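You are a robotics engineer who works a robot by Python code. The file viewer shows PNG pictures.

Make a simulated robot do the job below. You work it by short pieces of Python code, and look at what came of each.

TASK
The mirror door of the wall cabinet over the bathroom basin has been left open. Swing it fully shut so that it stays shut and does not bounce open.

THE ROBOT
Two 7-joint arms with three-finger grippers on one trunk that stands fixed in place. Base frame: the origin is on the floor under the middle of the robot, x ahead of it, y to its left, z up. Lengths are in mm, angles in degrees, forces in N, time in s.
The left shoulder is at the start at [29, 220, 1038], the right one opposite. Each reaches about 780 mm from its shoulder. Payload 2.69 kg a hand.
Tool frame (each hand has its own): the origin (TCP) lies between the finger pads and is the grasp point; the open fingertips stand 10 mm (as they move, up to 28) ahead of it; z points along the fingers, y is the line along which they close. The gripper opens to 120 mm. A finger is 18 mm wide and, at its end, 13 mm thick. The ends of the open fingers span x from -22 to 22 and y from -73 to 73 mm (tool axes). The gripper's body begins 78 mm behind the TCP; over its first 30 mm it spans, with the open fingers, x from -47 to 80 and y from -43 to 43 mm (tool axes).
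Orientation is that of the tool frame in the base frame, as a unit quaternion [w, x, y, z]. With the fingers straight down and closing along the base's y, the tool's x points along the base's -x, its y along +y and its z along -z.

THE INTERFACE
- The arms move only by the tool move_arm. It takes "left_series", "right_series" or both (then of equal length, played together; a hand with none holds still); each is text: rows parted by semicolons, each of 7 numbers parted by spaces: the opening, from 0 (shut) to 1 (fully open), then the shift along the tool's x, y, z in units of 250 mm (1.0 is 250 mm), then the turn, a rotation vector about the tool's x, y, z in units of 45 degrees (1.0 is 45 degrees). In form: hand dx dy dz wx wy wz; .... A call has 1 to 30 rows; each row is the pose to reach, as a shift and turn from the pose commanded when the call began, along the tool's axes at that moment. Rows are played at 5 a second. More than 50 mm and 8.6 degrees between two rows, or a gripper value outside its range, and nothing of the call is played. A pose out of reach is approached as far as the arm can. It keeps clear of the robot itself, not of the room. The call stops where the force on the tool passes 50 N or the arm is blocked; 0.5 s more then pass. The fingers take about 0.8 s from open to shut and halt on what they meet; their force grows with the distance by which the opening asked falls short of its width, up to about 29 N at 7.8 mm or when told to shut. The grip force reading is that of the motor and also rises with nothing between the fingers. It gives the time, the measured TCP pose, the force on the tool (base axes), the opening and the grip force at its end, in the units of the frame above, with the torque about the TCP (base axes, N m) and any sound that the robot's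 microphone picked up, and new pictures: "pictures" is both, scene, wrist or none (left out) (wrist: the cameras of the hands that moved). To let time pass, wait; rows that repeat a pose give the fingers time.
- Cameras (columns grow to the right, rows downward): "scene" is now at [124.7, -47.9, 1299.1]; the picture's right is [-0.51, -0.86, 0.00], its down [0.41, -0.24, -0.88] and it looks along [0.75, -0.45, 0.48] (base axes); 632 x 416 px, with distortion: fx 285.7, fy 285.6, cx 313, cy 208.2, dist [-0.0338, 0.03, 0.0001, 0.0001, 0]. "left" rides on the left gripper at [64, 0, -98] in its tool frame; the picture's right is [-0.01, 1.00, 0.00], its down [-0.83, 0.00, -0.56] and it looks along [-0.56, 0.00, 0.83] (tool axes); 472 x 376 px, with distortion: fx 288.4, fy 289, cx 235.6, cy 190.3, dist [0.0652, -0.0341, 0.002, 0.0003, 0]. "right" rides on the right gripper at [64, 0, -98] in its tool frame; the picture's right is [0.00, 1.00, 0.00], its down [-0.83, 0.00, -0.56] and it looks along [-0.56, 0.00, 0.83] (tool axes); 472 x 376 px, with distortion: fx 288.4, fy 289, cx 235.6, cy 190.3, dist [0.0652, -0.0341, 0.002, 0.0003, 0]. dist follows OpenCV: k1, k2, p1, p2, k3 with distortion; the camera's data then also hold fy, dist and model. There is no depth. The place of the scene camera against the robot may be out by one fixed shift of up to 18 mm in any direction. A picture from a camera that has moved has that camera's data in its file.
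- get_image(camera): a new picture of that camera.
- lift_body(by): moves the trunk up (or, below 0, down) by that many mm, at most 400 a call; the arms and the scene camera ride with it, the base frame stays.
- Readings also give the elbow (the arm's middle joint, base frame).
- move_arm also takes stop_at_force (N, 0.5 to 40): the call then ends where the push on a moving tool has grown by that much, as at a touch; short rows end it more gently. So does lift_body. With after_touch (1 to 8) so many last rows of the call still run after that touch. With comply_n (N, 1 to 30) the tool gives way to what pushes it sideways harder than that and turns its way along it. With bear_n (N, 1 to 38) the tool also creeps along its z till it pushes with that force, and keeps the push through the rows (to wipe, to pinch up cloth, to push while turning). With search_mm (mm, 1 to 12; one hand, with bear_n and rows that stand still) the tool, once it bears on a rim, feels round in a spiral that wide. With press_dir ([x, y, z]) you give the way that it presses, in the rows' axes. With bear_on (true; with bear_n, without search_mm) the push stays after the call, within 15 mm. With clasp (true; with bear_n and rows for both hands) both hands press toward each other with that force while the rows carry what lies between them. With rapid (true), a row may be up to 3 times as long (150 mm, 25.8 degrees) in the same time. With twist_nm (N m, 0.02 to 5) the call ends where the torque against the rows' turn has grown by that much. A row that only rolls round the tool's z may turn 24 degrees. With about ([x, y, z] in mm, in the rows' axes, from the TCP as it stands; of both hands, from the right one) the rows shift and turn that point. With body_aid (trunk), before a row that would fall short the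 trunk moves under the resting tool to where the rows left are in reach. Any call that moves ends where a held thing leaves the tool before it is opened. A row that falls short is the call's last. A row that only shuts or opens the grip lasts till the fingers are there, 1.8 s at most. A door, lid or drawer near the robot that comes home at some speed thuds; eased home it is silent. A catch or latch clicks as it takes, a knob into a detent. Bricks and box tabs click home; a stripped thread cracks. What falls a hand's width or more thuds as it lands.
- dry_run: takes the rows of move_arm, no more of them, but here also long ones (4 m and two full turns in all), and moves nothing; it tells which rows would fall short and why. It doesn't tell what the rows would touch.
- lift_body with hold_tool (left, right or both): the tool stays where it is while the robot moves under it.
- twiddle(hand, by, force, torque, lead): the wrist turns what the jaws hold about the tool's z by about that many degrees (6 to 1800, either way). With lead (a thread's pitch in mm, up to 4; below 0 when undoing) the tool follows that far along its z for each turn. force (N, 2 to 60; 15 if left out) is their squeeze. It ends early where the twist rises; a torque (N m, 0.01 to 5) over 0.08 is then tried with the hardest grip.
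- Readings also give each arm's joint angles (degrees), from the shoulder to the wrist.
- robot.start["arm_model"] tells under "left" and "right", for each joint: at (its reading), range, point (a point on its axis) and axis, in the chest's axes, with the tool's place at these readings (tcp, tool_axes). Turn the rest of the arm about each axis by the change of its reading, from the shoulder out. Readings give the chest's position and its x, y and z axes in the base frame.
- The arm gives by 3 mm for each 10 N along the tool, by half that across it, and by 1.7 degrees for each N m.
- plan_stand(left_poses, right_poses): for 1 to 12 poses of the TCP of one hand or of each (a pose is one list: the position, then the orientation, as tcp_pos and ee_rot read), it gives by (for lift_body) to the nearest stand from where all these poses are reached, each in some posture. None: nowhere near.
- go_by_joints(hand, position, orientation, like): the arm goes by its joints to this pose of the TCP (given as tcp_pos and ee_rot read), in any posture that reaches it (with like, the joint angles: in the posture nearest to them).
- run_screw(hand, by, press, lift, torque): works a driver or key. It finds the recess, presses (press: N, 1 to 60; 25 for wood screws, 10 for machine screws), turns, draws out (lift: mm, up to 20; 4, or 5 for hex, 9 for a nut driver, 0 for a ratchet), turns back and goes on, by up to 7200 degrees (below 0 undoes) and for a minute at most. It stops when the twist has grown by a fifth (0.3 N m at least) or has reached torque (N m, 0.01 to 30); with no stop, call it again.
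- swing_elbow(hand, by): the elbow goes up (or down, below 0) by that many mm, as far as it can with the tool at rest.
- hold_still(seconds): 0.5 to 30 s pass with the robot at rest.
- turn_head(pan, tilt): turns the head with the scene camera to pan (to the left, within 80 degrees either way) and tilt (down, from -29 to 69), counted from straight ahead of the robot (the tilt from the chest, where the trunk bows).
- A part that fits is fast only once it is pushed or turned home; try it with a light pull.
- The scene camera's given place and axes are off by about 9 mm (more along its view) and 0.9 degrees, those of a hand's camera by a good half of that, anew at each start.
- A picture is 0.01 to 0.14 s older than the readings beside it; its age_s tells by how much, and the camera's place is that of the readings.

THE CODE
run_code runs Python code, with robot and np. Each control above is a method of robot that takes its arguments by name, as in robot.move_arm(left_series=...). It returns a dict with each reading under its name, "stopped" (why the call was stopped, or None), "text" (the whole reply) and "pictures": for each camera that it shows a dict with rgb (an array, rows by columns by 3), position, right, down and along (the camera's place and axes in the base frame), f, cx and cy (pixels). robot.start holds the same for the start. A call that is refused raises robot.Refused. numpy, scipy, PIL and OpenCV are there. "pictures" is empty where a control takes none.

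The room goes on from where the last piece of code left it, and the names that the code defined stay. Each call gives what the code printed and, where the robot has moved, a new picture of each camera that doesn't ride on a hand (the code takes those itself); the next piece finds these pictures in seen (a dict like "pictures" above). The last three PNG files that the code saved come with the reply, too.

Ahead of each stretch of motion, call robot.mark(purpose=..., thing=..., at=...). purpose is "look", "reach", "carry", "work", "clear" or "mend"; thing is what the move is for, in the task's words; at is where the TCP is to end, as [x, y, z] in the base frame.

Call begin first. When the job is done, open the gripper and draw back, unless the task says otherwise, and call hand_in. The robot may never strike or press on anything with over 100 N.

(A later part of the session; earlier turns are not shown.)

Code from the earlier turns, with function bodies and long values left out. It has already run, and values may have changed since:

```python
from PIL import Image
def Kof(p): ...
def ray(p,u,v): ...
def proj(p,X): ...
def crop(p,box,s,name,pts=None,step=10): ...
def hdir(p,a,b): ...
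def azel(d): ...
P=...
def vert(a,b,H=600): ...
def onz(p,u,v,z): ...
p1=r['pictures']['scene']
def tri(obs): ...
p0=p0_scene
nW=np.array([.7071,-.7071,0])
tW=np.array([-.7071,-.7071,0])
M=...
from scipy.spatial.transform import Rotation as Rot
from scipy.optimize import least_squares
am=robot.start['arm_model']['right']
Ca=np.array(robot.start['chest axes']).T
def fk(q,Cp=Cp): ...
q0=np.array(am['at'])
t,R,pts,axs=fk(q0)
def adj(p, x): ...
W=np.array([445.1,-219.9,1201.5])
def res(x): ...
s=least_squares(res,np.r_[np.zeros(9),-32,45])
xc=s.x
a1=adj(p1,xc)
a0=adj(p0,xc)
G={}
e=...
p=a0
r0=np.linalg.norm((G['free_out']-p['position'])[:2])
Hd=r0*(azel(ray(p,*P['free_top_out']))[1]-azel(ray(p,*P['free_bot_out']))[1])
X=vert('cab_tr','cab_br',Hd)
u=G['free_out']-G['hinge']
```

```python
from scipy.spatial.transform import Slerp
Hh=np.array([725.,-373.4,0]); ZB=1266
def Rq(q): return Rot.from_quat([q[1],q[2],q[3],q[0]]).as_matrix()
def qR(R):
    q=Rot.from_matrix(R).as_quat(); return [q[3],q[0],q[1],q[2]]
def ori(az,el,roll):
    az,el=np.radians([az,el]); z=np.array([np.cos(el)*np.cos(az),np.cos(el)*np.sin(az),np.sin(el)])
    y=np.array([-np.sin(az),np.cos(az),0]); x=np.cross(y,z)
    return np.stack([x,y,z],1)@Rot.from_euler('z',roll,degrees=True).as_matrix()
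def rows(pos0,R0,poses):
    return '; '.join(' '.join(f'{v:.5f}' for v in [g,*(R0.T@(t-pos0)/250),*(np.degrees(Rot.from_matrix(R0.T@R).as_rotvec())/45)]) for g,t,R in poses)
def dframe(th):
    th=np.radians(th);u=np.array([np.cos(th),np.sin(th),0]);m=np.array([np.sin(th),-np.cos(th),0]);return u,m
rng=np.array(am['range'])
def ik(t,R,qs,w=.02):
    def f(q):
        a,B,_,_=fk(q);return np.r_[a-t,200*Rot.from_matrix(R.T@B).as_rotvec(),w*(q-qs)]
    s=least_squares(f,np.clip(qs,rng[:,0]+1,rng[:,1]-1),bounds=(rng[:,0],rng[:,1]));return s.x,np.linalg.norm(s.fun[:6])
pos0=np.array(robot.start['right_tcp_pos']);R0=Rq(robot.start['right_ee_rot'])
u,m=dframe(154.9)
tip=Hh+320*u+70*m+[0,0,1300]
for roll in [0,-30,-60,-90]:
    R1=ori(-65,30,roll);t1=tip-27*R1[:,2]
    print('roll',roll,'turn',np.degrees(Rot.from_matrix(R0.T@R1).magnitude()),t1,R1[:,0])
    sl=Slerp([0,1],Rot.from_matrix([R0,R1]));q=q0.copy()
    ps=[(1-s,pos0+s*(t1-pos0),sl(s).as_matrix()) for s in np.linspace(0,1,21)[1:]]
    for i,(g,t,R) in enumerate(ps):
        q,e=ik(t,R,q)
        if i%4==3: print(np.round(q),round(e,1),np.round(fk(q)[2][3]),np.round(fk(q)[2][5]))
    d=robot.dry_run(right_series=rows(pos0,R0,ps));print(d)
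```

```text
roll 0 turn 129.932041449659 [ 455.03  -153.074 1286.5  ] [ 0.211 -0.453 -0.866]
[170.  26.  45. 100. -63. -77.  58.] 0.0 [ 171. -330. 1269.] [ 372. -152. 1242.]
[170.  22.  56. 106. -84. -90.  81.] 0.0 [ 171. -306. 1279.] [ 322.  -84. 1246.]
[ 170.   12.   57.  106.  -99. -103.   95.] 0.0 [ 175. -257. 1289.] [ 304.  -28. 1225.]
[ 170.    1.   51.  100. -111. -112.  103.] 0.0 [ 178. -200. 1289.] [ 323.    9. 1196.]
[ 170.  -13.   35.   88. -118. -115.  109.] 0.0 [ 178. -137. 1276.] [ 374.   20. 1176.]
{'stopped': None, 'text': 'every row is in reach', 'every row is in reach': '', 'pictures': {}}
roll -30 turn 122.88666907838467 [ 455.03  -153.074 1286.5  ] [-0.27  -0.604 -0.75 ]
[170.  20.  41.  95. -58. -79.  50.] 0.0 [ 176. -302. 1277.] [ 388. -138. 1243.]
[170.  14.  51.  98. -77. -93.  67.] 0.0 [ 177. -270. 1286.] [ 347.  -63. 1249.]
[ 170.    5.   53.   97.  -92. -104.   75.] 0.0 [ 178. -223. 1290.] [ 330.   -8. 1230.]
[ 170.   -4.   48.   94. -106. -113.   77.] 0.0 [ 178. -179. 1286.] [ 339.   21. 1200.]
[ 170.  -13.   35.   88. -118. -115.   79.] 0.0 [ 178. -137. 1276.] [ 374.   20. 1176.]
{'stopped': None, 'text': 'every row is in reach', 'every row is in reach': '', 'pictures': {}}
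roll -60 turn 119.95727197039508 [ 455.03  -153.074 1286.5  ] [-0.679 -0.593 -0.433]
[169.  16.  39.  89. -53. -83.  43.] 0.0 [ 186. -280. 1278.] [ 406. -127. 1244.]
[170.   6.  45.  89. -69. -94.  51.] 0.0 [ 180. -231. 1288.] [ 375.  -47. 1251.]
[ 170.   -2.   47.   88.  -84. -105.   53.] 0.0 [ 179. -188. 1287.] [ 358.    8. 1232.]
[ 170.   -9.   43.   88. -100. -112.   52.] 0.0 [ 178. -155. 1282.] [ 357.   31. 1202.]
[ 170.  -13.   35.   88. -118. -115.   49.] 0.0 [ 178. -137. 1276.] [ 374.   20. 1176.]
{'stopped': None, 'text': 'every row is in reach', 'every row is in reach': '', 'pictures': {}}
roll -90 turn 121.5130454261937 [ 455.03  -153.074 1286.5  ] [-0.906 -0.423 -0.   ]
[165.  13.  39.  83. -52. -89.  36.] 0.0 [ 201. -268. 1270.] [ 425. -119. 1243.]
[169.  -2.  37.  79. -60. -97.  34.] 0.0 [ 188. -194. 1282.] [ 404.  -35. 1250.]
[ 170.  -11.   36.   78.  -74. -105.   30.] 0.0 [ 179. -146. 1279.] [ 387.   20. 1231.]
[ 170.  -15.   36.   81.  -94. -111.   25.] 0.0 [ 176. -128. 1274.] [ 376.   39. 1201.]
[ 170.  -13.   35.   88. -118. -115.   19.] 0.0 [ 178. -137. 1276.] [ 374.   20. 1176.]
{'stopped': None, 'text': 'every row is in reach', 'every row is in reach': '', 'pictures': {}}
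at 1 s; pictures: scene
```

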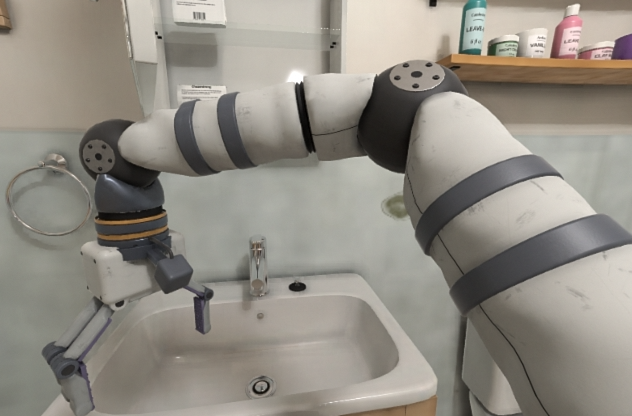

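```python
def door_dist(X,th):
    u,m=dframe(th);d=X-Hh
    c=np.stack([d@u,d@m,X[:,2]],1)
    lo=np.array([0,-18,ZB]);hi=np.array([402,0,ZB+525])
    a=np.linalg.norm(np.maximum(np.maximum(lo-c,c-hi),0),axis=1)
    k=np.linalg.norm(c-[375,15,1330],axis=1)-18
    return np.minimum(a,k)
def spheres(q,g):
    t,R,pts,_=fk(q);S=[]
    for s in np.linspace(0,1,8): S.append([*(pts[1]+s*(pts[3]-pts[1])),50]);S.append([*(pts[3]+s*(pts[5]-pts[3])),40])
    arm=np.array(S);S=[]
    for c,r in [((0,0,-170),35),((0,0,-140),35),((25,20,-100),28),((-25,20,-100),28),((25,-20,-100),28),((-25,-20,-100),28),((68,0,-108),20)]: S.append([*(t+R@c),r])
    body=np.array(S);S=[]
    zt=27-17*g
    for x,sg in [(13,1),(-13,1),(0,-1)]:
        for z in (zt-8,zt-25,zt-45): S.append([*(t+R@[x,sg*(60*g+6),z]),10])
    return arm,body,np.array(S)
def clear(q,g,th): return [round(float((door_dist(S[:,:3],th)-S[:,3]).min())) for S in spheres(q,g)]
for az,el,roll in [(-65,35,-90),(-65,35,-45),(-65,35,0)]:
    R1=ori(az,el,roll);t1=Hh+320*u+90*m+[0,0,1260]-27*R1[:,2]
    print(az,el,roll,t1)
    for j1 in [130,110,90,70,50]:
        def f(q):
            a,B,_,_=fk(q);return np.r_[a-t1,200*Rot.from_matrix(R1.T@B).as_rotvec(),.05*(q[0]-j1)]
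        s=least_squares(f,[j1,10,50,90,-130,-100,60],bounds=(rng[:,0],rng[:,1]));q=s.x
        print(np.round(q),round(np.linalg.norm(s.fun[:6]),1),np.round(fk(q)[2][3]),np.round(fk(q)[2][5]),clear(q,1,154.9))
```

```text
-65 35 -90 [ 464.049 -136.11  1244.513]
[ 166.  -21.   27.   88. -114. -115.   27.] 0.0 [ 191. -100. 1252.] [ 388.   27. 1118.] [147, 125, 89]
[ 166.  -21.   27.   88. -114. -115.   27.] 0.0 [ 191. -100. 1252.] [ 388.   27. 1118.] [147, 125, 89]
[ 166.  -21.   27.   88. -114. -115.   27.] 0.0 [ 191. -100. 1252.] [ 388.   27. 1118.] [147, 125, 89]
[ 166.  -21.   27.   88. -114. -115.   27.] 0.1 [ 191. -100. 1252.] [ 388.   27. 1118.] [147, 125, 89]
[ 166.  -21.   27.   88. -114. -115.   27.] 0.1 [ 191. -100. 1252.] [ 388.   27. 1118.] [147, 125, 89]
-65 35 -45 [ 464.049 -136.11  1244.513]
[ 166.  -21.   27.   88. -114. -115.   72.] 0.0 [ 191. -100. 1252.] [ 388.   27. 1118.] [147, 127, 56]
[ 166.  -21.   27.   88. -114. -115.   72.] 0.0 [ 191. -100. 1252.] [ 388.   27. 1118.] [147, 127, 56]
[ 166.  -21.   27.   88. -114. -115.   72.] 0.0 [ 191. -100. 1252.] [ 388.   27. 1118.] [147, 127, 56]
[ 166.  -21.   27.   88. -114. -115.   72.] 0.1 [ 191. -100. 1252.] [ 388.   27. 1118.] [147, 127, 56]
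[ 166.  -21.   27.   88. -114. -115.   72.] 0.1 [ 191. -100. 1252.] [ 388.   27. 1118.] [147, 127, 56]
-65 35 0 [ 464.049 -136.11  1244.513]
[ 166.  -21.   27.   88. -114. -115.  117.] 0.0 [ 191. -100. 1252.] [ 388.   27. 1118.] [147, 135, 46]
[ 166.  -21.   27.   88. -114. -115.  117.] 0.0 [ 191. -100. 1252.] [ 388.   27. 1118.] [147, 135, 46]
[ 166.  -21.   27.   88. -114. -115.  117.] 0.0 [ 191. -100. 1252.] [ 388.   27. 1118.] [147, 135, 46]
[ 166.  -21.   27.   88. -114. -115.  117.] 0.1 [ 191. -100. 1252.] [ 388.   27. 1118.] [147, 135, 46]
[ 166.  -21.   27.   88. -114. -115.  117.] 0.1 [ 191. -100. 1252.] [ 388.   27. 1118.] [147, 135, 46]
at 1 s; pictures: none, as the robot has not moved
```

```python
Sh=pts[1]
def elbow_at(Wp,sw):
    L1=np.linalg.norm(pts[3]-pts[1]);L2=np.linalg.norm(pts[5]-pts[3])
    a=Wp-Sh;D=np.linalg.norm(a);a=a/D
    x=(L1**2-L2**2+D**2)/(2*D);h=np.sqrt(max(L1**2-x*x,0))
    dn=np.array([0,0,-1.]);dn=dn-a*(dn@a);dn/=np.linalg.norm(dn);rt=np.cross(dn,a)
    return Sh+a*x+h*(np.cos(np.radians(sw))*dn+np.sin(np.radians(sw))*rt)
def iksw(t,R,sw,qs):
    Wp=t-220.3*R[:,2];Ep=elbow_at(Wp,sw)
    def f(q):
        a,B,pp,_=fk(q);return np.r_[a-t,200*Rot.from_matrix(R.T@B).as_rotvec(),.1*(pp[3]-Ep),.002*(q-qs)]
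    return least_squares(f,qs).x
for sw in [120,130,140]: print(sw,elbow_at(pts[5],sw))
for az,el,roll in [(-65,35,-60),(-60,45,-60),(-55,35,-60)]:
    R1=ori(az,el,roll);t1=Hh+320*u+70*m+[0,0,1290]-27*R1[:,2]
    print(az,el,roll,t1);q=np.array([160,10,40,88,-118,-115,50.])
    for sw in [140,120,100,80,60,40,20,0,-20]:
        q=iksw(t1,R1,sw,q)
        print(sw,np.round(q),np.round(fk(q)[2][3]),np.round(fk(q)[2][5]),clear(q,1,154.9))
```

```text
120 [ 219.97  -366.912 1203.925]
130 [ 211.055 -349.839 1226.614]
140 [ 203.36  -328.792 1246.2  ]
-65 35 -60 [ 455.565 -154.221 1274.513]
140 [ 151.    4.   56.   92. -160. -134.   28.] [ 250. -214. 1230.] [ 379.    9. 1148.] [59, 96, 37]
120 [ 139.   10.   72.   92. -188. -136.    7.] [ 283. -241. 1184.] [ 379.    9. 1148.] [61, 96, 37]
100 [ 125.   12.   90.   91. -215. -130.  -12.] [ 307. -250. 1127.] [ 379.    9. 1148.] [100, 96, 37]
80 [ 111.   10.  107.   91. -235. -120.  -24.] [ 320. -241. 1066.] [ 379.    9. 1148.] [139, 96, 37]
60 [  98.    4.  123.   91. -252. -106.  -32.] [ 321. -215. 1009.] [ 379.    9. 1148.] [172, 96, 37]
40 [  88.   -5.  137.   91. -266.  -92.  -35.] [ 310. -175.  963.] [ 379.    9. 1148.] [194, 96, 37]
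20 [  80.  -16.  150.   91. -279.  -77.  -34.] [ 287. -125.  933.] [ 379.    9. 1148.] [203, 96, 37]
0 [  74.  -29.  162.   91. -294.  -63.  -29.] [255. -72. 922.] [ 379.    9. 1148.] [203, 96, 37]
-20 [  70.  -42.  175.   91. -313.  -51.  -20.] [219. -22. 933.] [ 379.    9. 1148.] [203, 96, 37]
-60 45 -60 [ 455.366 -157.732 1270.908]
140 [ 150.    8.   52.   99. -172. -134.   29.] [ 254. -236. 1225.] [ 378.  -23. 1115.] [59, 88, 37]
120 [ 137.   15.   68.   99. -199. -132.    7.] [ 284. -269. 1175.] [ 378.  -23. 1115.] [75, 88, 37]
100 [ 123.   18.   86.   99. -222. -124.  -10.] [ 306. -283. 1112.] [ 378.  -23. 1115.] [116, 88, 37]
80 [ 107.   17.  105.   99. -240. -112.  -21.] [ 317. -277. 1046.] [ 378.  -23. 1115.] [154, 88, 37]
60 [  93.   11.  122.   99. -254.  -97.  -27.] [ 316. -251.  984.] [ 378.  -23. 1115.] [181, 88, 37]
40 [  82.    2.  137.   99. -266.  -82.  -30.] [ 303. -208.  933.] [ 378.  -23. 1115.] [194, 88, 37]
20 [  73.  -10.  150.   99. -279.  -66.  -29.] [ 280. -154.  900.] [ 378.  -23. 1115.] [196, 88, 37]
0 [  67.  -23.  162.   99. -294.  -51.  -24.] [249. -95. 888.] [ 378.  -23. 1115.] [196, 88, 37]
-20 [  63.  -38.  173.   99. -316.  -38.  -11.] [215. -38. 900.] [ 378.  -23. 1115.] [196, 88, 37]
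-55 35 -60 [ 452.226 -156.149 1274.513]
140 [ 155.    8.   57.  102. -159. -131.   35.] [ 237. -235. 1244.] [ 349.   -8. 1148.] [68, 81, 26]
120 [ 141.   14.   73.  102. -185. -133.   14.] [ 274. -264. 1193.] [ 349.   -8. 1148.] [65, 81, 26]
100 [ 126.   16.   90.  102. -210. -128.   -7.] [ 302. -274. 1130.] [ 349.   -8. 1148.] [98, 81, 26]
80 [ 111.   14.  108.  102. -230. -118.  -21.] [ 318. -263. 1064.] [ 349.   -8. 1148.] [135, 81, 26]
60 [  97.    8.  124.  102. -245. -104.  -30.] [ 320. -234. 1002.] [ 349.   -8. 1148.] [167, 81, 26]
40 [  86.   -2.  138.  102. -258.  -89.  -35.] [ 308. -189.  951.] [ 349.   -8. 1148.] [184, 81, 26]
20 [  77.  -14.  150.  102. -270.  -73.  -37.] [ 283. -133.  918.] [ 349.   -8. 1148.] [188, 81, 26]
0 [  70.  -28.  161.  102. -282.  -57.  -35.] [248. -75. 906.] [ 349.   -8. 1148.] [188, 81, 26]
-20 [  66.  -42.  171.  102. -299.  -42.  -28.] [208. -20. 918.] [ 349.   -8. 1148.] [188, 81, 26]
at 1 s; pictures: none, as the robot has not moved
```

```python
def onplane(p,uv,n,d):
    r=ray(p,*uv);return p['position']+r*(d-p['position']@n)/(r@n)
X=onplane(a1,(355,274),nW,915);print('basin rear',X,X@tW)
for uv in [(434,378),(300,408)]:
    Y=onz(a1,*uv,X[2]);print('basin front',Y,Y@nW,Y@tW)
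Y=onz(p0_right,320,232,X[2]);print(Y,Y@nW,Y@tW)
print('tap',onplane(a1,(257,236),nW,850))
R1=ori(-55,45,180);t1=Hh+305*u+60*m+[0,0,1315]-27*R1[:,2]
qf=iksw(t1,R1,65,np.array([93,11,122,99,-74,97,33.]));print(t1,qf,clear(qf,0,154.9))
for s in np.linspace(0,1,21):
    q=q0+s*(qf-q0);t,R,pp,_=fk(q)
    print(round(s,2),np.round(t),np.round(R[:,2],2),'el',np.round(pp[3]),'wr',np.round(pp[5]),'j6',round(q[5]),clear(q,1,154.9))
q=qf.copy()
for th in np.linspace(155,225,8):
    uu,mm=dframe(th);R=ori(-55+10*(th-155)/70,45,180);t=Hh+305*uu+18*mm+[0,0,1315]-27*R[:,2]
    q,e=ik(t,R,q);print(th,np.round(t),np.round(q),np.round(fk(q)[2][3]),clear(q,0,th))
```

```text
basin rear [ 484.588 -809.43   838.53 ] 229.6954664297676
basin front [ 198.488 -533.912  838.53 ] 517.8801822016086 237.17835528047098
basin front [ 343.774 -363.872  838.53 ] 500.37648976713274 14.211349501138164
[ 598.914 -126.     838.53 ] 512.5864868857429 -334.39784918017335
tap [ 634.826 -567.267  991.904]
[ 463.303 -174.046 1295.908] [ 98.999  16.266 120.171 101.625 -63.8    96.756  36.471] [146, 70, 43]
0.0 [ 447. -219.  981.] [ 0. -0. -1.] el [ 210. -346. 1230.] wr [ 446. -219. 1201.] j6 -79 [21, 82, 241]
0.05 [ 471. -177.  974.] [ 0.11  0.1  -0.99] el [ 220. -342. 1223.] wr [ 447. -199. 1191.] j6 -71 [26, 98, 254]
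0.1 [ 491. -131.  972.] [ 0.2   0.22 -0.95] el [ 230. -338. 1216.] wr [ 447. -180. 1182.] j6 -62 [34, 115, 269]
0.15 [505. -85. 976.] [ 0.27  0.35 -0.9 ] el [ 239. -334. 1207.] wr [ 445. -162. 1173.] j6 -53 [39, 132, 287]
0.2 [515. -39. 986.] [ 0.33  0.48 -0.81] el [ 248. -329. 1199.] wr [ 442. -144. 1165.] j6 -44 [46, 148, 305]
0.25 [ 521.    5. 1003.] [ 0.37  0.6  -0.71] el [ 256. -325. 1189.] wr [ 439. -128. 1158.] j6 -35 [54, 163, 323]
0.3 [ 522.   44. 1025.] [ 0.4   0.71 -0.58] el [ 264. -321. 1180.] wr [ 434. -113. 1152.] j6 -27 [60, 175, 336]
0.35 [ 519.   79. 1053.] [ 0.41  0.81 -0.43] el [ 272. -317. 1170.] wr [ 429.  -99. 1147.] j6 -18 [67, 185, 339]
0.4 [ 514.  107. 1085.] [ 0.41  0.87 -0.26] el [ 279. -314. 1159.] wr [ 424.  -86. 1142.] j6 -9 [75, 192, 336]
0.45 [ 507.  126. 1121.] [ 0.4   0.91 -0.08] el [ 285. -310. 1148.] wr [ 418.  -75. 1138.] j6 0 [83, 196, 326]
0.5 [ 499.  136. 1159.] [0.39 0.91 0.1 ] el [ 291. -306. 1137.] wr [ 412.  -65. 1136.] j6 9 [90, 198, 311]
0.55 [ 491.  137. 1197.] [0.38 0.88 0.29] el [ 296. -303. 1126.] wr [ 406.  -56. 1134.] j6 17 [98, 198, 291]
0.6 [ 484.  128. 1234.] [0.38 0.8  0.46] el [ 301. -300. 1114.] wr [ 401.  -49. 1133.] j6 26 [105, 196, 267]
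0.65 [ 477.  110. 1268.] [0.37 0.7  0.61] el [ 305. -296. 1102.] wr [ 395.  -43. 1133.] j6 35 [113, 191, 238]
0.7 [ 473.   83. 1297.] [0.37 0.56 0.74] el [ 308. -293. 1089.] wr [ 390.  -39. 1133.] j6 44 [120, 179, 205]
0.75 [ 470.   48. 1319.] [0.38 0.39 0.84] el [ 311. -290. 1077.] wr [ 386.  -37. 1134.] j6 53 [127, 157, 169]
0.8 [ 468.    8. 1333.] [0.39 0.2  0.9 ] el [ 313. -287. 1064.] wr [ 382.  -36. 1135.] j6 62 [132, 135, 129]
0.85 [ 467.  -36. 1338.] [ 0.4  -0.    0.92] el [ 315. -285. 1051.] wr [ 379.  -36. 1136.] j6 70 [137, 114, 89]
0.9 [ 467.  -83. 1334.] [ 0.41 -0.2   0.89] el [ 316. -282. 1038.] wr [ 376.  -38. 1138.] j6 79 [142, 98, 47]
0.95 [ 466. -130. 1319.] [ 0.41 -0.4   0.82] el [ 316. -279. 1025.] wr [ 375.  -42. 1139.] j6 88 [145, 81, 9]
1.0 [ 463. -174. 1296.] [ 0.41 -0.58  0.71] el [ 316. -277. 1012.] wr [ 374.  -46. 1140.] j6 97 [146, 70, -3]
155.0 [ 445. -213. 1296.] [ 97.  24. 123. 110. -61.  96.  35.] [ 305. -314. 1005.] [129, 31, 1]
165.0 [ 424. -262. 1296.] [ 94.  34. 127. 120. -56.  95.  35.] [ 283. -361.  998.] [138, 45, 1]
175.0 [ 411. -314. 1296.] [ 91.  45. 133. 126. -49.  92.  39.] [ 249. -408.  994.] [148, 54, 1]
185.0 [ 408. -367. 1296.] [ 86.  56. 139. 128. -42.  86.  47.] [ 205. -450.  995.] [160, 60, 2]
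195.0 [ 413. -420. 1296.] [ 82.  66. 143. 125. -37.  79.  58.] [ 160. -479. 1002.] [174, 67, 2]
205.0 [ 428. -472. 1296.] [ 79.  73. 145. 117. -35.  70.  69.] [ 129. -493. 1011.] [184, 72, 3]
215.0 [ 452. -520. 1296.] [ 78.  75. 145. 107. -38.  60.  79.] [ 123. -496. 1013.] [189, 76, 4]
225.0 [ 483. -563. 1296.] [ 81.  71. 145.  93. -43.  49.  86.] [ 139. -489. 1010.] [190, 79, 4]
at 1 s; pictures: none, as the robot has not moved
```

```python
def evalpath(qa,qb,g=1,show=False):
    T=[];C=[]
    for s in np.linspace(0,1,21):
        q=qa+s*(qb-qa);t,R,pp,_=fk(q);T.append(t);C.append(clear(q,g,154.9))
        if show and round(s*20)%2==0: print(round(s,2),np.round(t),np.round(R[:,2],2),'el',np.round(pp[3]),'wr',np.round(pp[5]),C[-1])
    T=np.array(T);a=T[-1]-T[0];a/=np.linalg.norm(a);D=T-T[0];dev=np.linalg.norm(D-np.outer(D@a,a),axis=1).max()
    return round(dev),round(np.linalg.norm(np.diff(T,axis=0),axis=1).sum()),np.min(C,0),round(T[:,2].min())
for tt,az,el in [((510,-130,1230),-10,45),((500,-140,1220),-10,55),((500,-140,1220),-25,55),((490,-150,1220),-40,58),((500,-130,1200),0,45),((490,-120,1240),-25,55)]:
  for sw in [45,65]:
    R1=ori(az,el,180);qi=iksw(np.array(tt,float),R1,sw,np.array([93,11,122,99,-74,60,33.]))
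    print(tt,az,el,sw,np.round(qi),np.round(fk(qi)[2][3]),evalpath(q0,qi))
```

```text
(510, -130, 1230) -10 45 45 [ 74.  19. 137. 115. -55.  59.  60.] [ 278. -296.  903.] (335, 865, array([21, 82, 58]), 944)
(510, -130, 1230) -10 45 65 [ 88.  29. 120. 115. -49.  73.  72.] [ 286. -340.  965.] (283, 743, array([21, 82, 58]), 953)
(500, -140, 1220) -10 55 45 [ 70.  22. 137. 112. -72.  53.  76.] [ 263. -310.  886.] (328, 833, array([21, 82, 52]), 936)
(500, -140, 1220) -10 55 65 [ 84.  32. 119. 112. -66.  69.  83.] [ 275. -351.  947.] (280, 721, array([21, 82, 52]), 946)
(500, -140, 1220) -25 55 45 [ 72.  17. 134. 107. -78.  62.  66.] [ 275. -284.  892.] (334, 858, array([21, 82, 52]), 940)
(500, -140, 1220) -25 55 65 [ 86.  26. 116. 107. -69.  78.  71.] [ 289. -323.  951.] (288, 750, array([21, 82, 52]), 951)
(490, -150, 1220) -40 58 45 [ 73.  15. 133. 102. -88.  69.  59.] [ 280. -273.  895.] (337, 869, array([21, 82, 46]), 945)
(490, -150, 1220) -40 58 65 [ 86.  23. 115. 102. -76.  84.  62.] [ 295. -310.  951.] (294, 768, array([21, 82, 46]), 954)
(500, -130, 1200) 0 45 45 [ 67.  25. 139. 121. -53.  51.  69.] [ 253. -324.  880.] (326, 827, array([21, 82, 73]), 932)
(500, -130, 1200) 0 45 65 [ 82.  35. 120. 121. -51.  66.  81.] [ 264. -368.  945.] (274, 703, array([21, 82, 73]), 941)
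(490, -120, 1240) -25 55 45 [ 75.  14. 133. 107. -76.  63.  61.] [ 285. -267.  903.] (335, 879, array([21, 82, 56]), 943)
(490, -120, 1240) -25 55 65 [ 89.  22. 116. 107. -67.  79.  66.] [ 299. -307.  962.] (289, 771, array([21, 82, 56]), 954)
at 1 s; pictures: none, as the robot has not moved
```

```python
from scipy.optimize import minimize
Rp=ori(-55,52,180);tp=Hh+305*u+55*m+[0,0,1315]-27*Rp[:,2]
def cost(qb):
    T=[];Z=[];pen=0
    for s in np.linspace(0,1,9):
        q=q0+s*(qb-q0);t,R,pp,_=fk(q);T.append(t);Z.append(R)
    T=np.array(T+[tp]);Z.append(Rp)
    L=np.linalg.norm(np.diff(T,axis=0),axis=1).sum()
    A=sum(Rot.from_matrix(Z[i].T@Z[i+1]).magnitude() for i in range(len(Z)-1))
    wp=tp-220.3*Rp[:,2]
    Lw=np.linalg.norm(pp[5]-pts[5])+np.linalg.norm(pp[5]-wp)
    c=clear(qb,1,154.9)
    return L+60*A+.7*Lw+max(0,30-qb[5])**2+.05*(pp[3][2]-1015)**2+.1*max(0,75-min(c))**2
s=minimize(cost,[100,35,110,105,-100,30,60],method='Powell',options=dict(xtol=.1,ftol=1e-4));qi=s.x
print(qi,s.fun,tp);print(evalpath(q0,qi,show=True))
ti,Ri,_,_=fk(qi);print(ti,Ri,np.degrees(Rot.from_matrix(Ri.T@Rp).magnitude()))
sl=Slerp([0,1],Rot.from_matrix([Ri,Rp]));q=qi.copy()
for s in np.linspace(0,1,11):
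    q,e=ik(ti+s*(tp-ti),sl(s).as_matrix(),q);print(np.round(q),np.round(fk(q)[2][3]),clear(q,max(0,1-1.5*s),154.9))
```

```text
[100.386  51.04  108.241 107.645 -81.996  29.673  70.225] 1026.7769311719624 [ 462.598 -180.596 1293.724]
0.0 [ 447. -219.  981.] [ 0. -0. -1.] el [ 210. -346. 1230.] wr [ 446. -219. 1201.] [21, 82, 241]
0.1 [ 475. -173.  962.] [ 0.12  0.15 -0.98] el [ 224. -354. 1210.] wr [ 448. -206. 1178.] [40, 109, 270]
0.2 [ 497. -126.  955.] [ 0.23  0.32 -0.92] el [ 236. -362. 1189.] wr [ 447. -196. 1158.] [60, 131, 295]
0.3 [515. -82. 963.] [ 0.32  0.49 -0.81] el [ 245. -370. 1167.] wr [ 444. -189. 1142.] [77, 147, 307]
0.4 [528. -44. 984.] [ 0.4   0.64 -0.66] el [ 251. -378. 1145.] wr [ 439. -185. 1128.] [93, 157, 304]
0.5 [ 537.  -18. 1016.] [ 0.46  0.76 -0.46] el [ 255. -386. 1123.] wr [ 435. -185. 1117.] [107, 160, 290]
0.6 [ 542.   -5. 1058.] [ 0.51  0.83 -0.23] el [ 255. -395. 1101.] wr [ 429. -188. 1109.] [119, 157, 265]
0.7 [ 542.   -9. 1105.] [0.54 0.84 0.01] el [ 254. -403. 1079.] wr [ 423. -194. 1102.] [128, 149, 229]
0.8 [ 537.  -27. 1153.] [0.54 0.8  0.26] el [ 249. -412. 1059.] wr [ 417. -203. 1096.] [132, 138, 183]
0.9 [ 526.  -60. 1198.] [0.52 0.7  0.49] el [ 243. -420. 1040.] wr [ 411. -215. 1091.] [136, 108, 130]
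1.0 [ 506. -104. 1237.] [0.47 0.56 0.68] el [ 234. -429. 1023.] wr [ 404. -228. 1087.] [139, 72, 72]
(181, 509, array([21, 72, 72]), 955)
[ 506.02  -103.825 1236.901] [[-0.694 -0.55   0.465]
 [ 0.711 -0.42   0.564]
 [-0.115  0.722  0.682]] 66.09283693637212
[100.  51. 108. 108. -82.  30.  70.] [ 234. -429. 1023.] [139, 72, 72]
[ 98.  50. 109. 110. -75.  36.  63.] [ 238. -424. 1015.] [148, 73, 69]
[ 96.  48. 110. 111. -71.  43.  57.] [ 244. -417. 1008.] [154, 74, 68]
[ 95.  45. 112. 112. -69.  50.  53.] [ 251. -407. 1000.] [159, 75, 68]
[ 93.  42. 113. 112. -67.  56.  50.] [ 259. -395.  994.] [162, 76, 69]
[ 92.  39. 115. 112. -67.  62.  47.] [ 268. -382.  988.] [164, 76, 70]
[ 92.  35. 116. 111. -67.  68.  45.] [ 277. -366.  983.] [164, 75, 70]
[ 92.  31. 118. 110. -67.  73.  43.] [ 286. -348.  981.] [164, 74, 68]
[ 92.  27. 120. 108. -68.  78.  41.] [ 295. -330.  980.] [163, 72, 58]
[ 92.  23. 121. 106. -69.  83.  40.] [ 302. -311.  982.] [159, 69, 47]
[ 94.  19. 123. 103. -71.  88.  39.] [ 309. -292.  987.] [154, 66, 37]
at 1 s; pictures: none, as the robot has not moved
```

```python
def brief(r):
    print({k:r[k] for k in r if k.startswith('right') or k in('t','stopped','chest position')})
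    print([l for l in r['text'].split('\n') if not l.startswith(('left','right','t:','chest','trunk','head'))])
def save2(p,name,s=2):
    im=Image.fromarray(p['rgb']); im.resize((im.width*s,im.height*s),Image.LANCZOS).save(name)
robot.mark(purpose="look",thing="mirror door",at=list(pos0))
p2=robot.turn_head(pan=-42,tilt=-14)['pictures']['scene']
robot.mark(purpose="reach",thing="mirror door",at=[float(v) for v in ti])
try:
    r=robot.go_by_joints(hand='right',position=[float(v) for v in ti],orientation=[float(v) for v in qR(Ri)],like=[float(v) for v in qi])
    brief(r)
    h1=robot.get_image(camera='right')['pictures']['right'];save2(h1,'h1.png')
except robot.Refused as e: print('refused',e)
```

```text
refused it found no way there; nothing moved
at 3 s; pictures: scene
```

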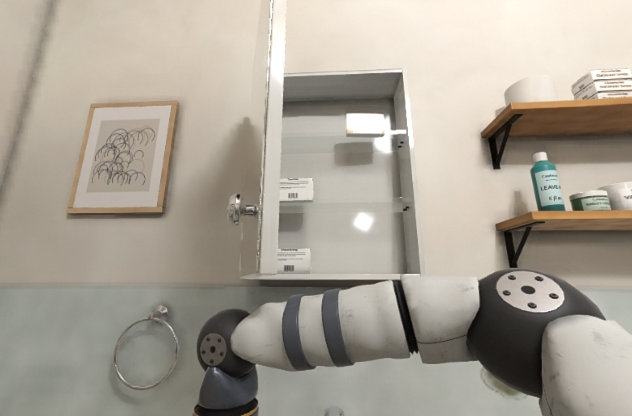

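```python
def mk(devmax,sink,ez,j6):
    def cost(qb):
        T=[];Z=[];ss=np.linspace(0,1,9)
        for s in ss:
            q=q0+s*(qb-q0);t,R,pp,_=fk(q);T.append(t);Z.append(R)
        T=np.array(T);dev=np.linalg.norm(T-(T[0]+np.outer(ss,T[-1]-T[0])),axis=1).max();sk=T[0,2]-T[:,2].min()
        T=np.vstack([T,tp]);Z.append(Rp)
        L=np.linalg.norm(np.diff(T,axis=0),axis=1).sum()
        A=sum(Rot.from_matrix(Z[i].T@Z[i+1]).magnitude() for i in range(len(Z)-1))
        wp=tp-220.3*Rp[:,2]
        Lw=np.linalg.norm(pp[5]-pts[5])+np.linalg.norm(pp[5]-wp)
        S=np.vstack(spheres(qb,1));c=(door_dist(S[:,:3],154.9)-S[:,3]).min()
        return L+60*A+.7*Lw+max(0,j6-qb[5])**2+.05*(pp[3][2]-ez)**2+.1*max(0,75-c)**2+max(0,dev-devmax)**2+max(0,sk-sink)**2
    return minimize(cost,qi,method='BFGS',options=dict(eps=.01,maxiter=60)).x
cands=[]
for a in [(145,20,1020,28),(120,15,1030,25),(95,10,1040,20)]:
    qb=mk(*a);cands.append(qb);print(a,qb);print(evalpath(q0,qb,show=True))
a2=adj(p2,xc)
crop(p2,(215,180,315,290),9,'a.png',pts=proj(a2,[G['free_out'],G['free_in'],G['hinge'],G['box'],G['barcode'],Hh+375*u+[0,0,1330]]))
```

```text
(145, 20, 1020, 28) [ 108.309   53.67    95.857  100.164 -101.391   26.086   88.266]
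0.0 [ 447. -219.  981.] [ 0. -0. -1.] el [ 210. -346. 1230.] wr [ 446. -219. 1201.] [21, 82, 241]
0.1 [ 483. -190.  964.] [ 0.15  0.11 -0.98] el [ 221. -356. 1212.] wr [ 449. -214. 1181.] [38, 104, 265]
0.2 [ 514. -158.  959.] [ 0.29  0.24 -0.93] el [ 231. -365. 1193.] wr [ 451. -210. 1163.] [56, 122, 284]
0.3 [ 542. -127.  964.] [ 0.41  0.37 -0.83] el [ 238. -374. 1173.] wr [ 451. -209. 1147.] [73, 136, 294]
0.4 [563. -99. 981.] [ 0.52  0.5  -0.69] el [ 243. -383. 1153.] wr [ 450. -210. 1133.] [89, 145, 289]
0.5 [ 579.  -79. 1007.] [ 0.6   0.61 -0.52] el [ 245. -393. 1133.] wr [ 448. -214. 1121.] [103, 149, 276]
0.6 [ 588.  -67. 1040.] [ 0.65  0.69 -0.32] el [ 246. -402. 1114.] wr [ 445. -220. 1110.] [115, 149, 253]
0.7 [ 589.  -65. 1079.] [ 0.67  0.74 -0.1 ] el [ 244. -411. 1095.] wr [ 442. -228. 1100.] [126, 146, 222]
0.8 [ 582.  -72. 1120.] [0.65 0.75 0.13] el [ 239. -420. 1077.] wr [ 439. -238. 1092.] [134, 140, 183]
0.9 [ 565.  -89. 1159.] [0.6  0.73 0.34] el [ 233. -428. 1060.] wr [ 434. -249. 1084.] [142, 116, 139]
1.0 [ 540. -112. 1194.] [0.5  0.68 0.53] el [ 225. -437. 1045.] wr [ 429. -262. 1077.] [149, 90, 92]
(146, 425, array([21, 82, 92]), 959)
(120, 15, 1030, 25) [ 112.697   47.865   87.766   89.751 -105.217   22.391   92.866]
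0.0 [ 447. -219.  981.] [ 0. -0. -1.] el [ 210. -346. 1230.] wr [ 446. -219. 1201.] [21, 82, 241]
0.1 [ 487. -196.  968.] [ 0.16  0.09 -0.98] el [ 221. -353. 1214.] wr [ 451. -215. 1184.] [36, 101, 260]
0.2 [ 524. -170.  963.] [ 0.31  0.19 -0.93] el [ 231. -360. 1197.] wr [ 456. -213. 1168.] [51, 117, 276]
0.3 [ 557. -145.  968.] [ 0.45  0.31 -0.84] el [ 239. -367. 1179.] wr [ 459. -212. 1153.] [66, 130, 289]
0.4 [ 584. -122.  982.] [ 0.56  0.42 -0.72] el [ 245. -374. 1162.] wr [ 461. -213. 1140.] [81, 140, 286]
0.5 [ 605. -102. 1003.] [ 0.64  0.52 -0.56] el [ 249. -381. 1144.] wr [ 463. -217. 1127.] [96, 146, 277]
0.6 [ 619.  -89. 1030.] [ 0.7   0.6  -0.38] el [ 252. -388. 1126.] wr [ 465. -221. 1114.] [110, 150, 260]
0.7 [ 625.  -82. 1061.] [ 0.73  0.66 -0.19] el [ 253. -395. 1108.] wr [ 465. -228. 1102.] [123, 151, 237]
0.8 [ 624.  -83. 1094.] [0.72 0.7  0.02] el [ 252. -402. 1091.] wr [ 466. -236. 1091.] [135, 150, 209]
0.9 [ 614.  -90. 1127.] [0.67 0.71 0.21] el [ 250. -409. 1074.] wr [ 465. -246. 1080.] [146, 143, 176]
1.0 [ 596. -103. 1156.] [0.6  0.7  0.39] el [ 245. -416. 1058.] wr [ 464. -258. 1069.] [157, 124, 139]
(118, 380, array([ 21,  82, 139]), 963)
(95, 10, 1040, 20) [ 115.581   39.687   81.001   77.541 -101.719   16.702   93.053]
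0.0 [ 447. -219.  981.] [ 0. -0. -1.] el [ 210. -346. 1230.] wr [ 446. -219. 1201.] [21, 82, 241]
0.1 [ 490. -199.  971.] [ 0.16  0.07 -0.98] el [ 222. -350. 1216.] wr [ 454. -215. 1187.] [32, 98, 256]
0.2 [ 531. -177.  968.] [ 0.32  0.16 -0.94] el [ 232. -353. 1201.] wr [ 461. -212. 1174.] [45, 112, 269]
0.3 [ 568. -155.  972.] [ 0.45  0.25 -0.86] el [ 242. -357. 1186.] wr [ 468. -211. 1161.] [59, 125, 282]
0.4 [ 600. -135.  983.] [ 0.57  0.35 -0.75] el [ 250. -360. 1170.] wr [ 474. -211. 1147.] [73, 136, 286]
0.5 [ 626. -117.  999.] [ 0.66  0.44 -0.61] el [ 257. -364. 1153.] wr [ 480. -213. 1134.] [87, 144, 281]
0.6 [ 646. -103. 1020.] [ 0.73  0.51 -0.45] el [ 262. -368. 1136.] wr [ 485. -216. 1120.] [101, 151, 272]
0.7 [ 659.  -94. 1044.] [ 0.77  0.57 -0.28] el [ 266. -372. 1120.] wr [ 490. -221. 1107.] [116, 157, 257]
0.8 [ 666.  -91. 1069.] [ 0.78  0.62 -0.11] el [ 269. -375. 1103.] wr [ 494. -227. 1093.] [131, 161, 238]
0.9 [ 665.  -92. 1094.] [0.76 0.65 0.07] el [ 270. -379. 1086.] wr [ 498. -234. 1078.] [146, 164, 216]
1.0 [ 658.  -98. 1116.] [0.71 0.66 0.24] el [ 270. -383. 1069.] wr [ 501. -243. 1064.] [162, 162, 190]
(84, 350, array([ 21,  82, 190]), 968)
at 3 s; pictures: a.png
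```

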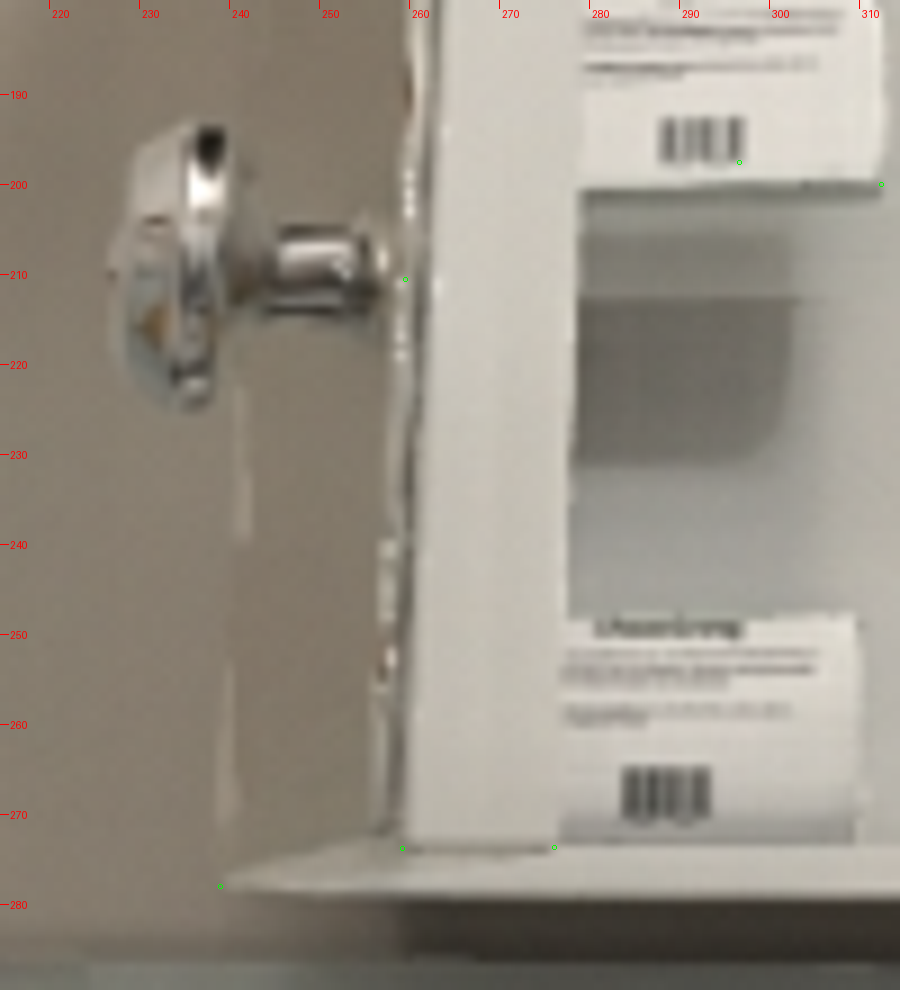

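```python
for qb in cands:
    ti,Ri,_,_=fk(qb)
    robot.mark(purpose="reach",thing="mirror door",at=[float(v) for v in ti])
    try:
        r=robot.go_by_joints(hand='right',position=[float(v) for v in ti],orientation=[float(v) for v in qR(Ri)],like=[float(v) for v in qb])
        print(qb,ti);brief(r)
        h1=robot.get_image(camera='right')['pictures']['right'];save2(h1,'h1.png')
        break
    except robot.Refused as e: print('refused',e)
```

```text
refused it found no way there; nothing moved
refused it found no way there; nothing moved
refused it found no way there; nothing moved
at 3 s; pictures: scene
```

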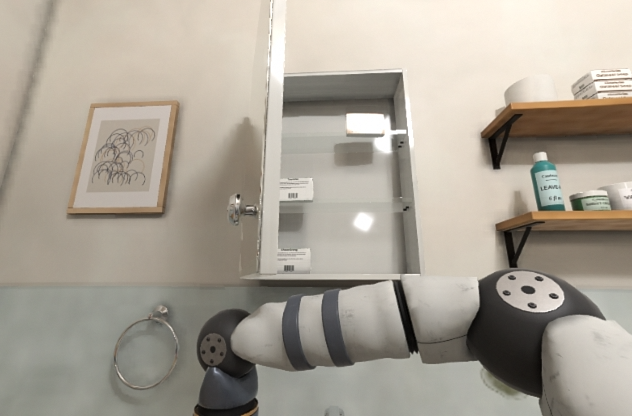

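```python
qb=cands[0]
ps=[]
for i,s in enumerate(np.linspace(0,.45,9)[1:]):
    t,R,_,_=fk(q0+s*(qb-q0));t[2]=max(t[2],981+1.5*(i+1));ps.append((max(0,1-(i+1)/6),t,R))
print(robot.dry_run(right_series=rows(pos0,R0,ps))['text'])
robot.mark(purpose="reach",thing="mirror door",at=[float(v) for v in ps[-1][1]])
r=robot.move_arm(right_series=rows(pos0,R0,ps),pictures='wrist');brief(r)
cmd=(ps[-1][1],ps[-1][2])
h1=r['pictures']['right'];save2(h1,'h1.png')
```

```text
every row is in reach
{'stopped': None, 't': 4.8, 'right_tcp_pos': [571.0, -88.1, 992.1], 'right_ee_rot': [0.282, 0.079, 0.894, 0.338], 'right_ft_force': [0.5, 0.8, 0.7], 'right_moment': [0.03, 0.0, -0.02], 'right_gripper_width': 0.0, 'right_grasp_force': 19.5, 'right_joint angles': [147.0, 34.3, 47.5, 92.5, -48.9, -22.2, 45.1], 'right_elbow': [232.7, -367.8, 1187.7], "right joints allow a turn about the tool's z of": [220.0, -230.0], 'chest position': [11.0, 1.2, 1043.5]}
[]
at 5 s; pictures: scene, h1.png
```

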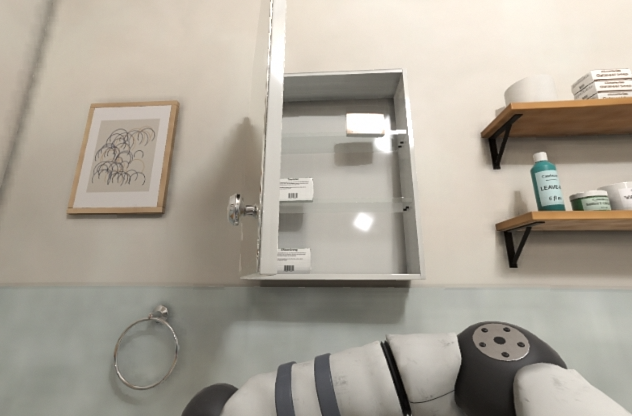

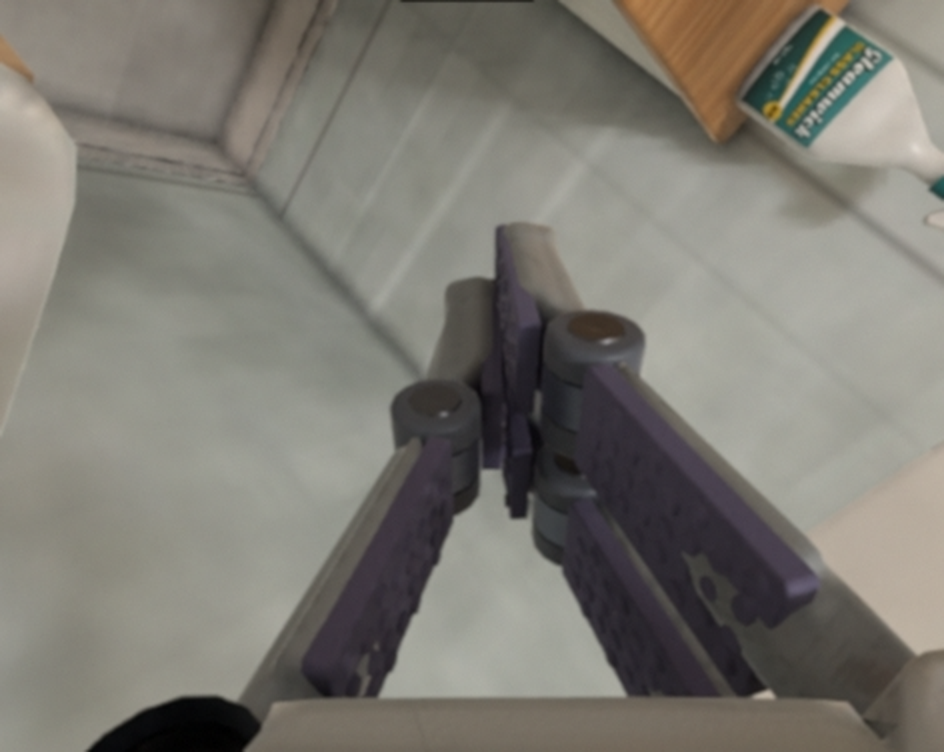

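```python
qa=np.array(r['right_joint angles']);print(fk(qa)[0])
for off in [55,90]:
  for sw in [65,80]:
    t=tp+(off-55)*m;qf=iksw(t,Rp,sw,np.array([93,11,122,99,-74,97,33.]));print(off,sw,qf,evalpath(qa,qf,g=0,show=(sw==65 and off==55)))
def mk(devmax,ez,j6):
    def cost(qb):
        T=[];Z=[];ss=np.linspace(0,1,9)
        for s in ss:
            q=qa+s*(qb-qa);t,R,pp,_=fk(q);T.append(t);Z.append(R)
        T=np.array(T);dev=np.linalg.norm(T-(T[0]+np.outer(ss,T[-1]-T[0])),axis=1).max()
        T=np.vstack([T,tp]);Z.append(Rp)
        L=np.linalg.norm(np.diff(T,axis=0),axis=1).sum()
        A=sum(Rot.from_matrix(Z[i].T@Z[i+1]).magnitude() for i in range(len(Z)-1))
        wp=tp-220.3*Rp[:,2]
        Lw=np.linalg.norm(pp[5]-fk(qa)[2][5])+np.linalg.norm(pp[5]-wp)
        S=np.vstack(spheres(qb,0));c=(door_dist(S[:,:3],154.9)-S[:,3]).min()
        return L+60*A+.7*Lw+max(0,j6-qb[5])**2+.05*(pp[3][2]-ez)**2+.1*max(0,80-c)**2+max(0,dev-devmax)**2
    return minimize(cost,qi,method='BFGS',options=dict(eps=.01,maxiter=60)).x
cands=[]
for a in [(130,1020,55),(100,1030,35)]:
    qb=mk(*a);cands.append(qb);print(a,qb);print(evalpath(qa,qb,g=0,show=True))
```

```text
[571.987 -87.419 991.258]
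0.0 [572. -87. 991.] [ 0.56  0.56 -0.61] el [ 236. -366. 1185.] wr [ 449. -211. 1126.] [84, 148, 304]
0.1 [ 574.  -27. 1024.] [ 0.58  0.69 -0.42] el [ 250. -358. 1171.] wr [ 446. -179. 1118.] [89, 163, 316]
0.2 [ 567.   24. 1066.] [ 0.58  0.79 -0.2 ] el [ 263. -350. 1156.] wr [ 440. -151. 1111.] [96, 175, 322]
0.3 [ 553.   59. 1114.] [0.55 0.84 0.04] el [ 275. -343. 1139.] wr [ 432. -125. 1106.] [104, 183, 320]
0.4 [ 535.   76. 1166.] [0.51 0.81 0.28] el [ 285. -335. 1122.] wr [ 423. -104. 1104.] [113, 186, 302]
0.5 [ 516.   72. 1217.] [0.46 0.72 0.52] el [ 293. -329. 1103.] wr [ 414.  -87. 1104.] [123, 183, 272]
0.6 [ 500.   48. 1262.] [0.43 0.55 0.71] el [ 300. -322. 1084.] wr [ 405.  -74. 1105.] [132, 171, 232]
0.7 [ 487.    6. 1297.] [0.4  0.33 0.85] el [ 305. -316. 1063.] wr [ 398.  -66. 1108.] [140, 142, 185]
0.8 [ 477.  -50. 1315.] [0.39 0.06 0.92] el [ 308. -310. 1042.] wr [ 391.  -62. 1112.] [147, 115, 134]
0.9 [ 470. -114. 1314.] [ 0.38 -0.23  0.9 ] el [ 310. -304. 1021.] wr [ 387.  -64. 1117.] [150, 85, 82]
1.0 [ 463. -181. 1294.] [ 0.35 -0.5   0.79] el [ 309. -299.  999.] wr [ 385.  -70. 1120.] [152, 66, 37]
55 65 [ 96.307  20.714 119.69  102.913 -68.162  90.889  40.236] (219, 614, array([84, 66, 37]), 991)
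55 80 [107.628  25.057 105.382 102.909 -58.708 101.739  45.685] (190, 561, array([84, 66, 37]), 991)
90 65 [ 97.7    14.438 118.222  95.208 -70.151  91.019  41.964] (215, 605, array([84, 94, 67]), 991)
90 80 [108.036  18.349 104.724  95.204 -59.918 101.406  46.823] (187, 553, array([84, 94, 67]), 991)
(130, 1020, 55) [103.389  47.175  99.223 106.489 -74.455  54.736  62.772]
0.0 [572. -87. 991.] [ 0.56  0.56 -0.61] el [ 236. -366. 1185.] wr [ 449. -211. 1126.] [84, 148, 304]
0.1 [ 576.  -58. 1007.] [ 0.58  0.65 -0.49] el [ 243. -370. 1169.] wr [ 447. -201. 1114.] [97, 159, 309]
0.2 [ 577.  -35. 1028.] [ 0.6   0.72 -0.34] el [ 249. -375. 1153.] wr [ 444. -194. 1103.] [108, 166, 308]
0.3 [ 575.  -19. 1054.] [ 0.61  0.77 -0.18] el [ 254. -379. 1137.] wr [ 440. -188. 1094.] [120, 170, 302]
0.4 [ 572.  -11. 1083.] [ 0.62  0.79 -0.01] el [ 257. -384. 1120.] wr [ 436. -184. 1086.] [130, 171, 289]
0.5 [ 567.  -11. 1114.] [0.61 0.77 0.16] el [ 259. -388. 1104.] wr [ 432. -182. 1080.] [139, 168, 270]
0.6 [ 559.  -21. 1146.] [0.6  0.73 0.33] el [ 260. -393. 1088.] wr [ 427. -182. 1074.] [148, 163, 245]
0.7 [ 550.  -39. 1177.] [0.58 0.66 0.48] el [ 259. -398. 1073.] wr [ 423. -184. 1070.] [156, 144, 215]
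0.8 [ 538.  -65. 1205.] [0.54 0.56 0.63] el [ 256. -403. 1057.] wr [ 419. -187. 1066.] [161, 121, 180]
0.9 [ 524.  -97. 1229.] [0.5  0.43 0.75] el [ 253. -408. 1042.] wr [ 414. -192. 1063.] [165, 99, 142]
1.0 [ 507. -135. 1248.] [0.44 0.29 0.85] el [ 248. -414. 1028.] wr [ 410. -199. 1061.] [167, 79, 99]
(99, 357, array([84, 79, 99]), 991)
(100, 1030, 35) [105.687  49.257 100.413 104.237 -78.116  34.874  65.485]
0.0 [572. -87. 991.] [ 0.56  0.56 -0.61] el [ 236. -366. 1185.] wr [ 449. -211. 1126.] [84, 148, 304]
0.1 [ 574.  -62. 1004.] [ 0.58  0.64 -0.51] el [ 242. -371. 1170.] wr [ 447. -203. 1116.] [95, 157, 308]
0.2 [ 575.  -42. 1022.] [ 0.59  0.71 -0.39] el [ 247. -376. 1154.] wr [ 444. -197. 1108.] [105, 162, 307]
0.3 [ 574.  -27. 1044.] [ 0.6   0.76 -0.26] el [ 251. -382. 1139.] wr [ 441. -193. 1102.] [114, 164, 302]
0.4 [ 572.  -18. 1070.] [ 0.61  0.79 -0.12] el [ 254. -387. 1123.] wr [ 438. -192. 1096.] [122, 163, 291]
0.5 [ 569.  -17. 1097.] [0.61 0.79 0.02] el [ 255. -393. 1108.] wr [ 435. -192. 1092.] [130, 160, 275]
0.6 [ 564.  -22. 1126.] [0.6  0.78 0.17] el [ 254. -398. 1093.] wr [ 431. -194. 1089.] [136, 154, 254]
0.7 [ 558.  -34. 1155.] [0.59 0.74 0.31] el [ 253. -404. 1078.] wr [ 428. -198. 1087.] [141, 147, 230]
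0.8 [ 550.  -52. 1183.] [0.57 0.69 0.45] el [ 250. -410. 1064.] wr [ 424. -204. 1085.] [143, 127, 201]
0.9 [ 539.  -76. 1210.] [0.54 0.62 0.57] el [ 246. -416. 1051.] wr [ 420. -211. 1083.] [144, 103, 169]
1.0 [ 526. -104. 1234.] [0.5  0.53 0.69] el [ 241. -421. 1038.] wr [ 416. -220. 1082.] [144, 80, 133]
(79, 310, array([ 84,  80, 133]), 991)
at 5 s; pictures: none, as the robot has not moved
```

```python
for qb in cands:
    ti,Ri,_,_=fk(qb)
    robot.mark(purpose="reach",thing="mirror door",at=[float(v) for v in ti])
    try:
        r=robot.go_by_joints(hand='right',position=[float(v) for v in ti],orientation=[float(v) for v in qR(Ri)],like=[float(v) for v in qb])
        print(qb,ti);brief(r);cmd=(ti,Ri)
        h1=robot.get_image(camera='right')['pictures']['right'];save2(h1,'h1.png')
        break
    except robot.Refused as e: print('refused',e)
```

```text
refused it found no way there; nothing moved
[105.687  49.257 100.413 104.237 -78.116  34.874  65.485] [ 525.891 -103.863 1233.746]
{'stopped': None, 't': 7.3, 'right_tcp_pos': [526.8, -103.8, 1234.3], 'right_ee_rot': [0.414, 0.111, 0.38, 0.819], 'right_ft_force': [-0.3, 0.0, -0.3], 'right_moment': [-0.02, 0.01, -0.03], 'right_gripper_width': 0.0, 'right_grasp_force': 19.3, 'right_joint angles': [157.7, 24.9, 23.3, 104.0, -53.1, 81.6, 89.4], 'right_elbow': [220.3, -331.1, 1231.9], 'chest position': [11.0, 1.2, 1043.6]}
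[]
at 7 s; pictures: scene, h1.png
```

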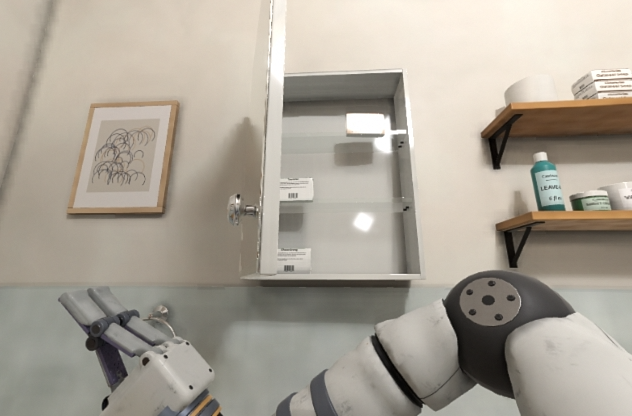

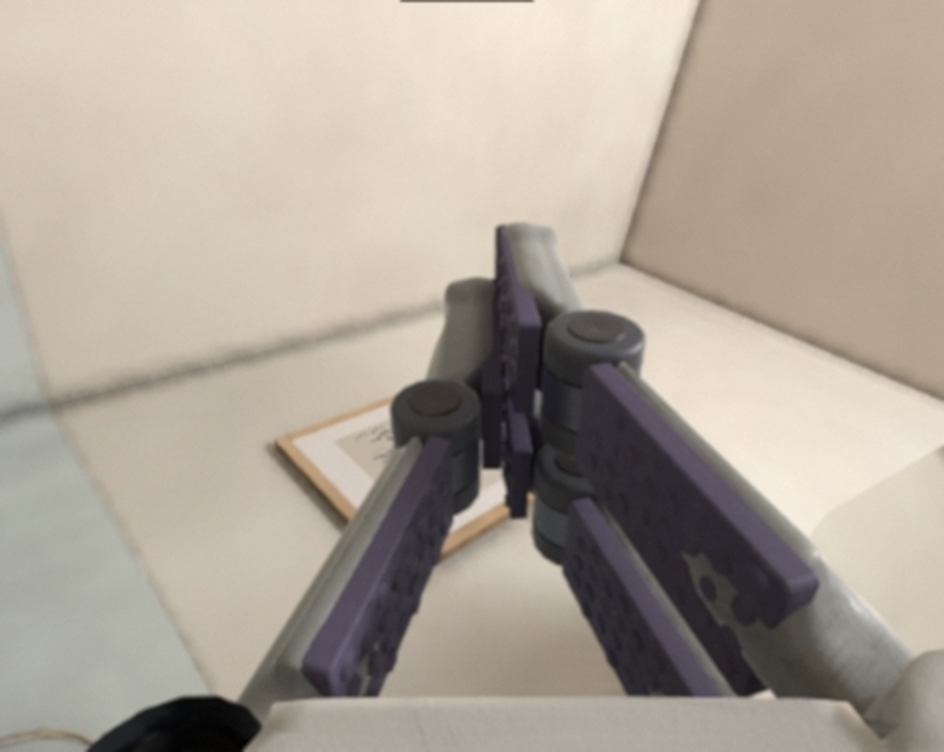

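```python
p3=seen['scene'];r3=r
robot.mark(purpose="reach",thing="mirror door",at=[float(v) for v in ti])
r=robot.swing_elbow(hand='right',by=-200);brief(r)
```

```text
{'stopped': None, 't': 9.4, 'right_tcp_pos': [526.6, -103.5, 1234.8], 'right_ee_rot': [0.415, 0.11, 0.379, 0.82], 'right_ft_force': [-0.4, -0.4, -0.1], 'right_moment': [-0.01, 0.01, -0.02], 'right_gripper_width': 0.0, 'right_grasp_force': 18.9, 'right_joint angles': [105.5, 48.9, 101.2, 104.1, -78.0, 34.4, 65.0], 'right_elbow': [242.4, -423.7, 1038.6], 'chest position': [10.9, 0.7, 1042.9]}
[]
at 9 s; pictures: scene
```

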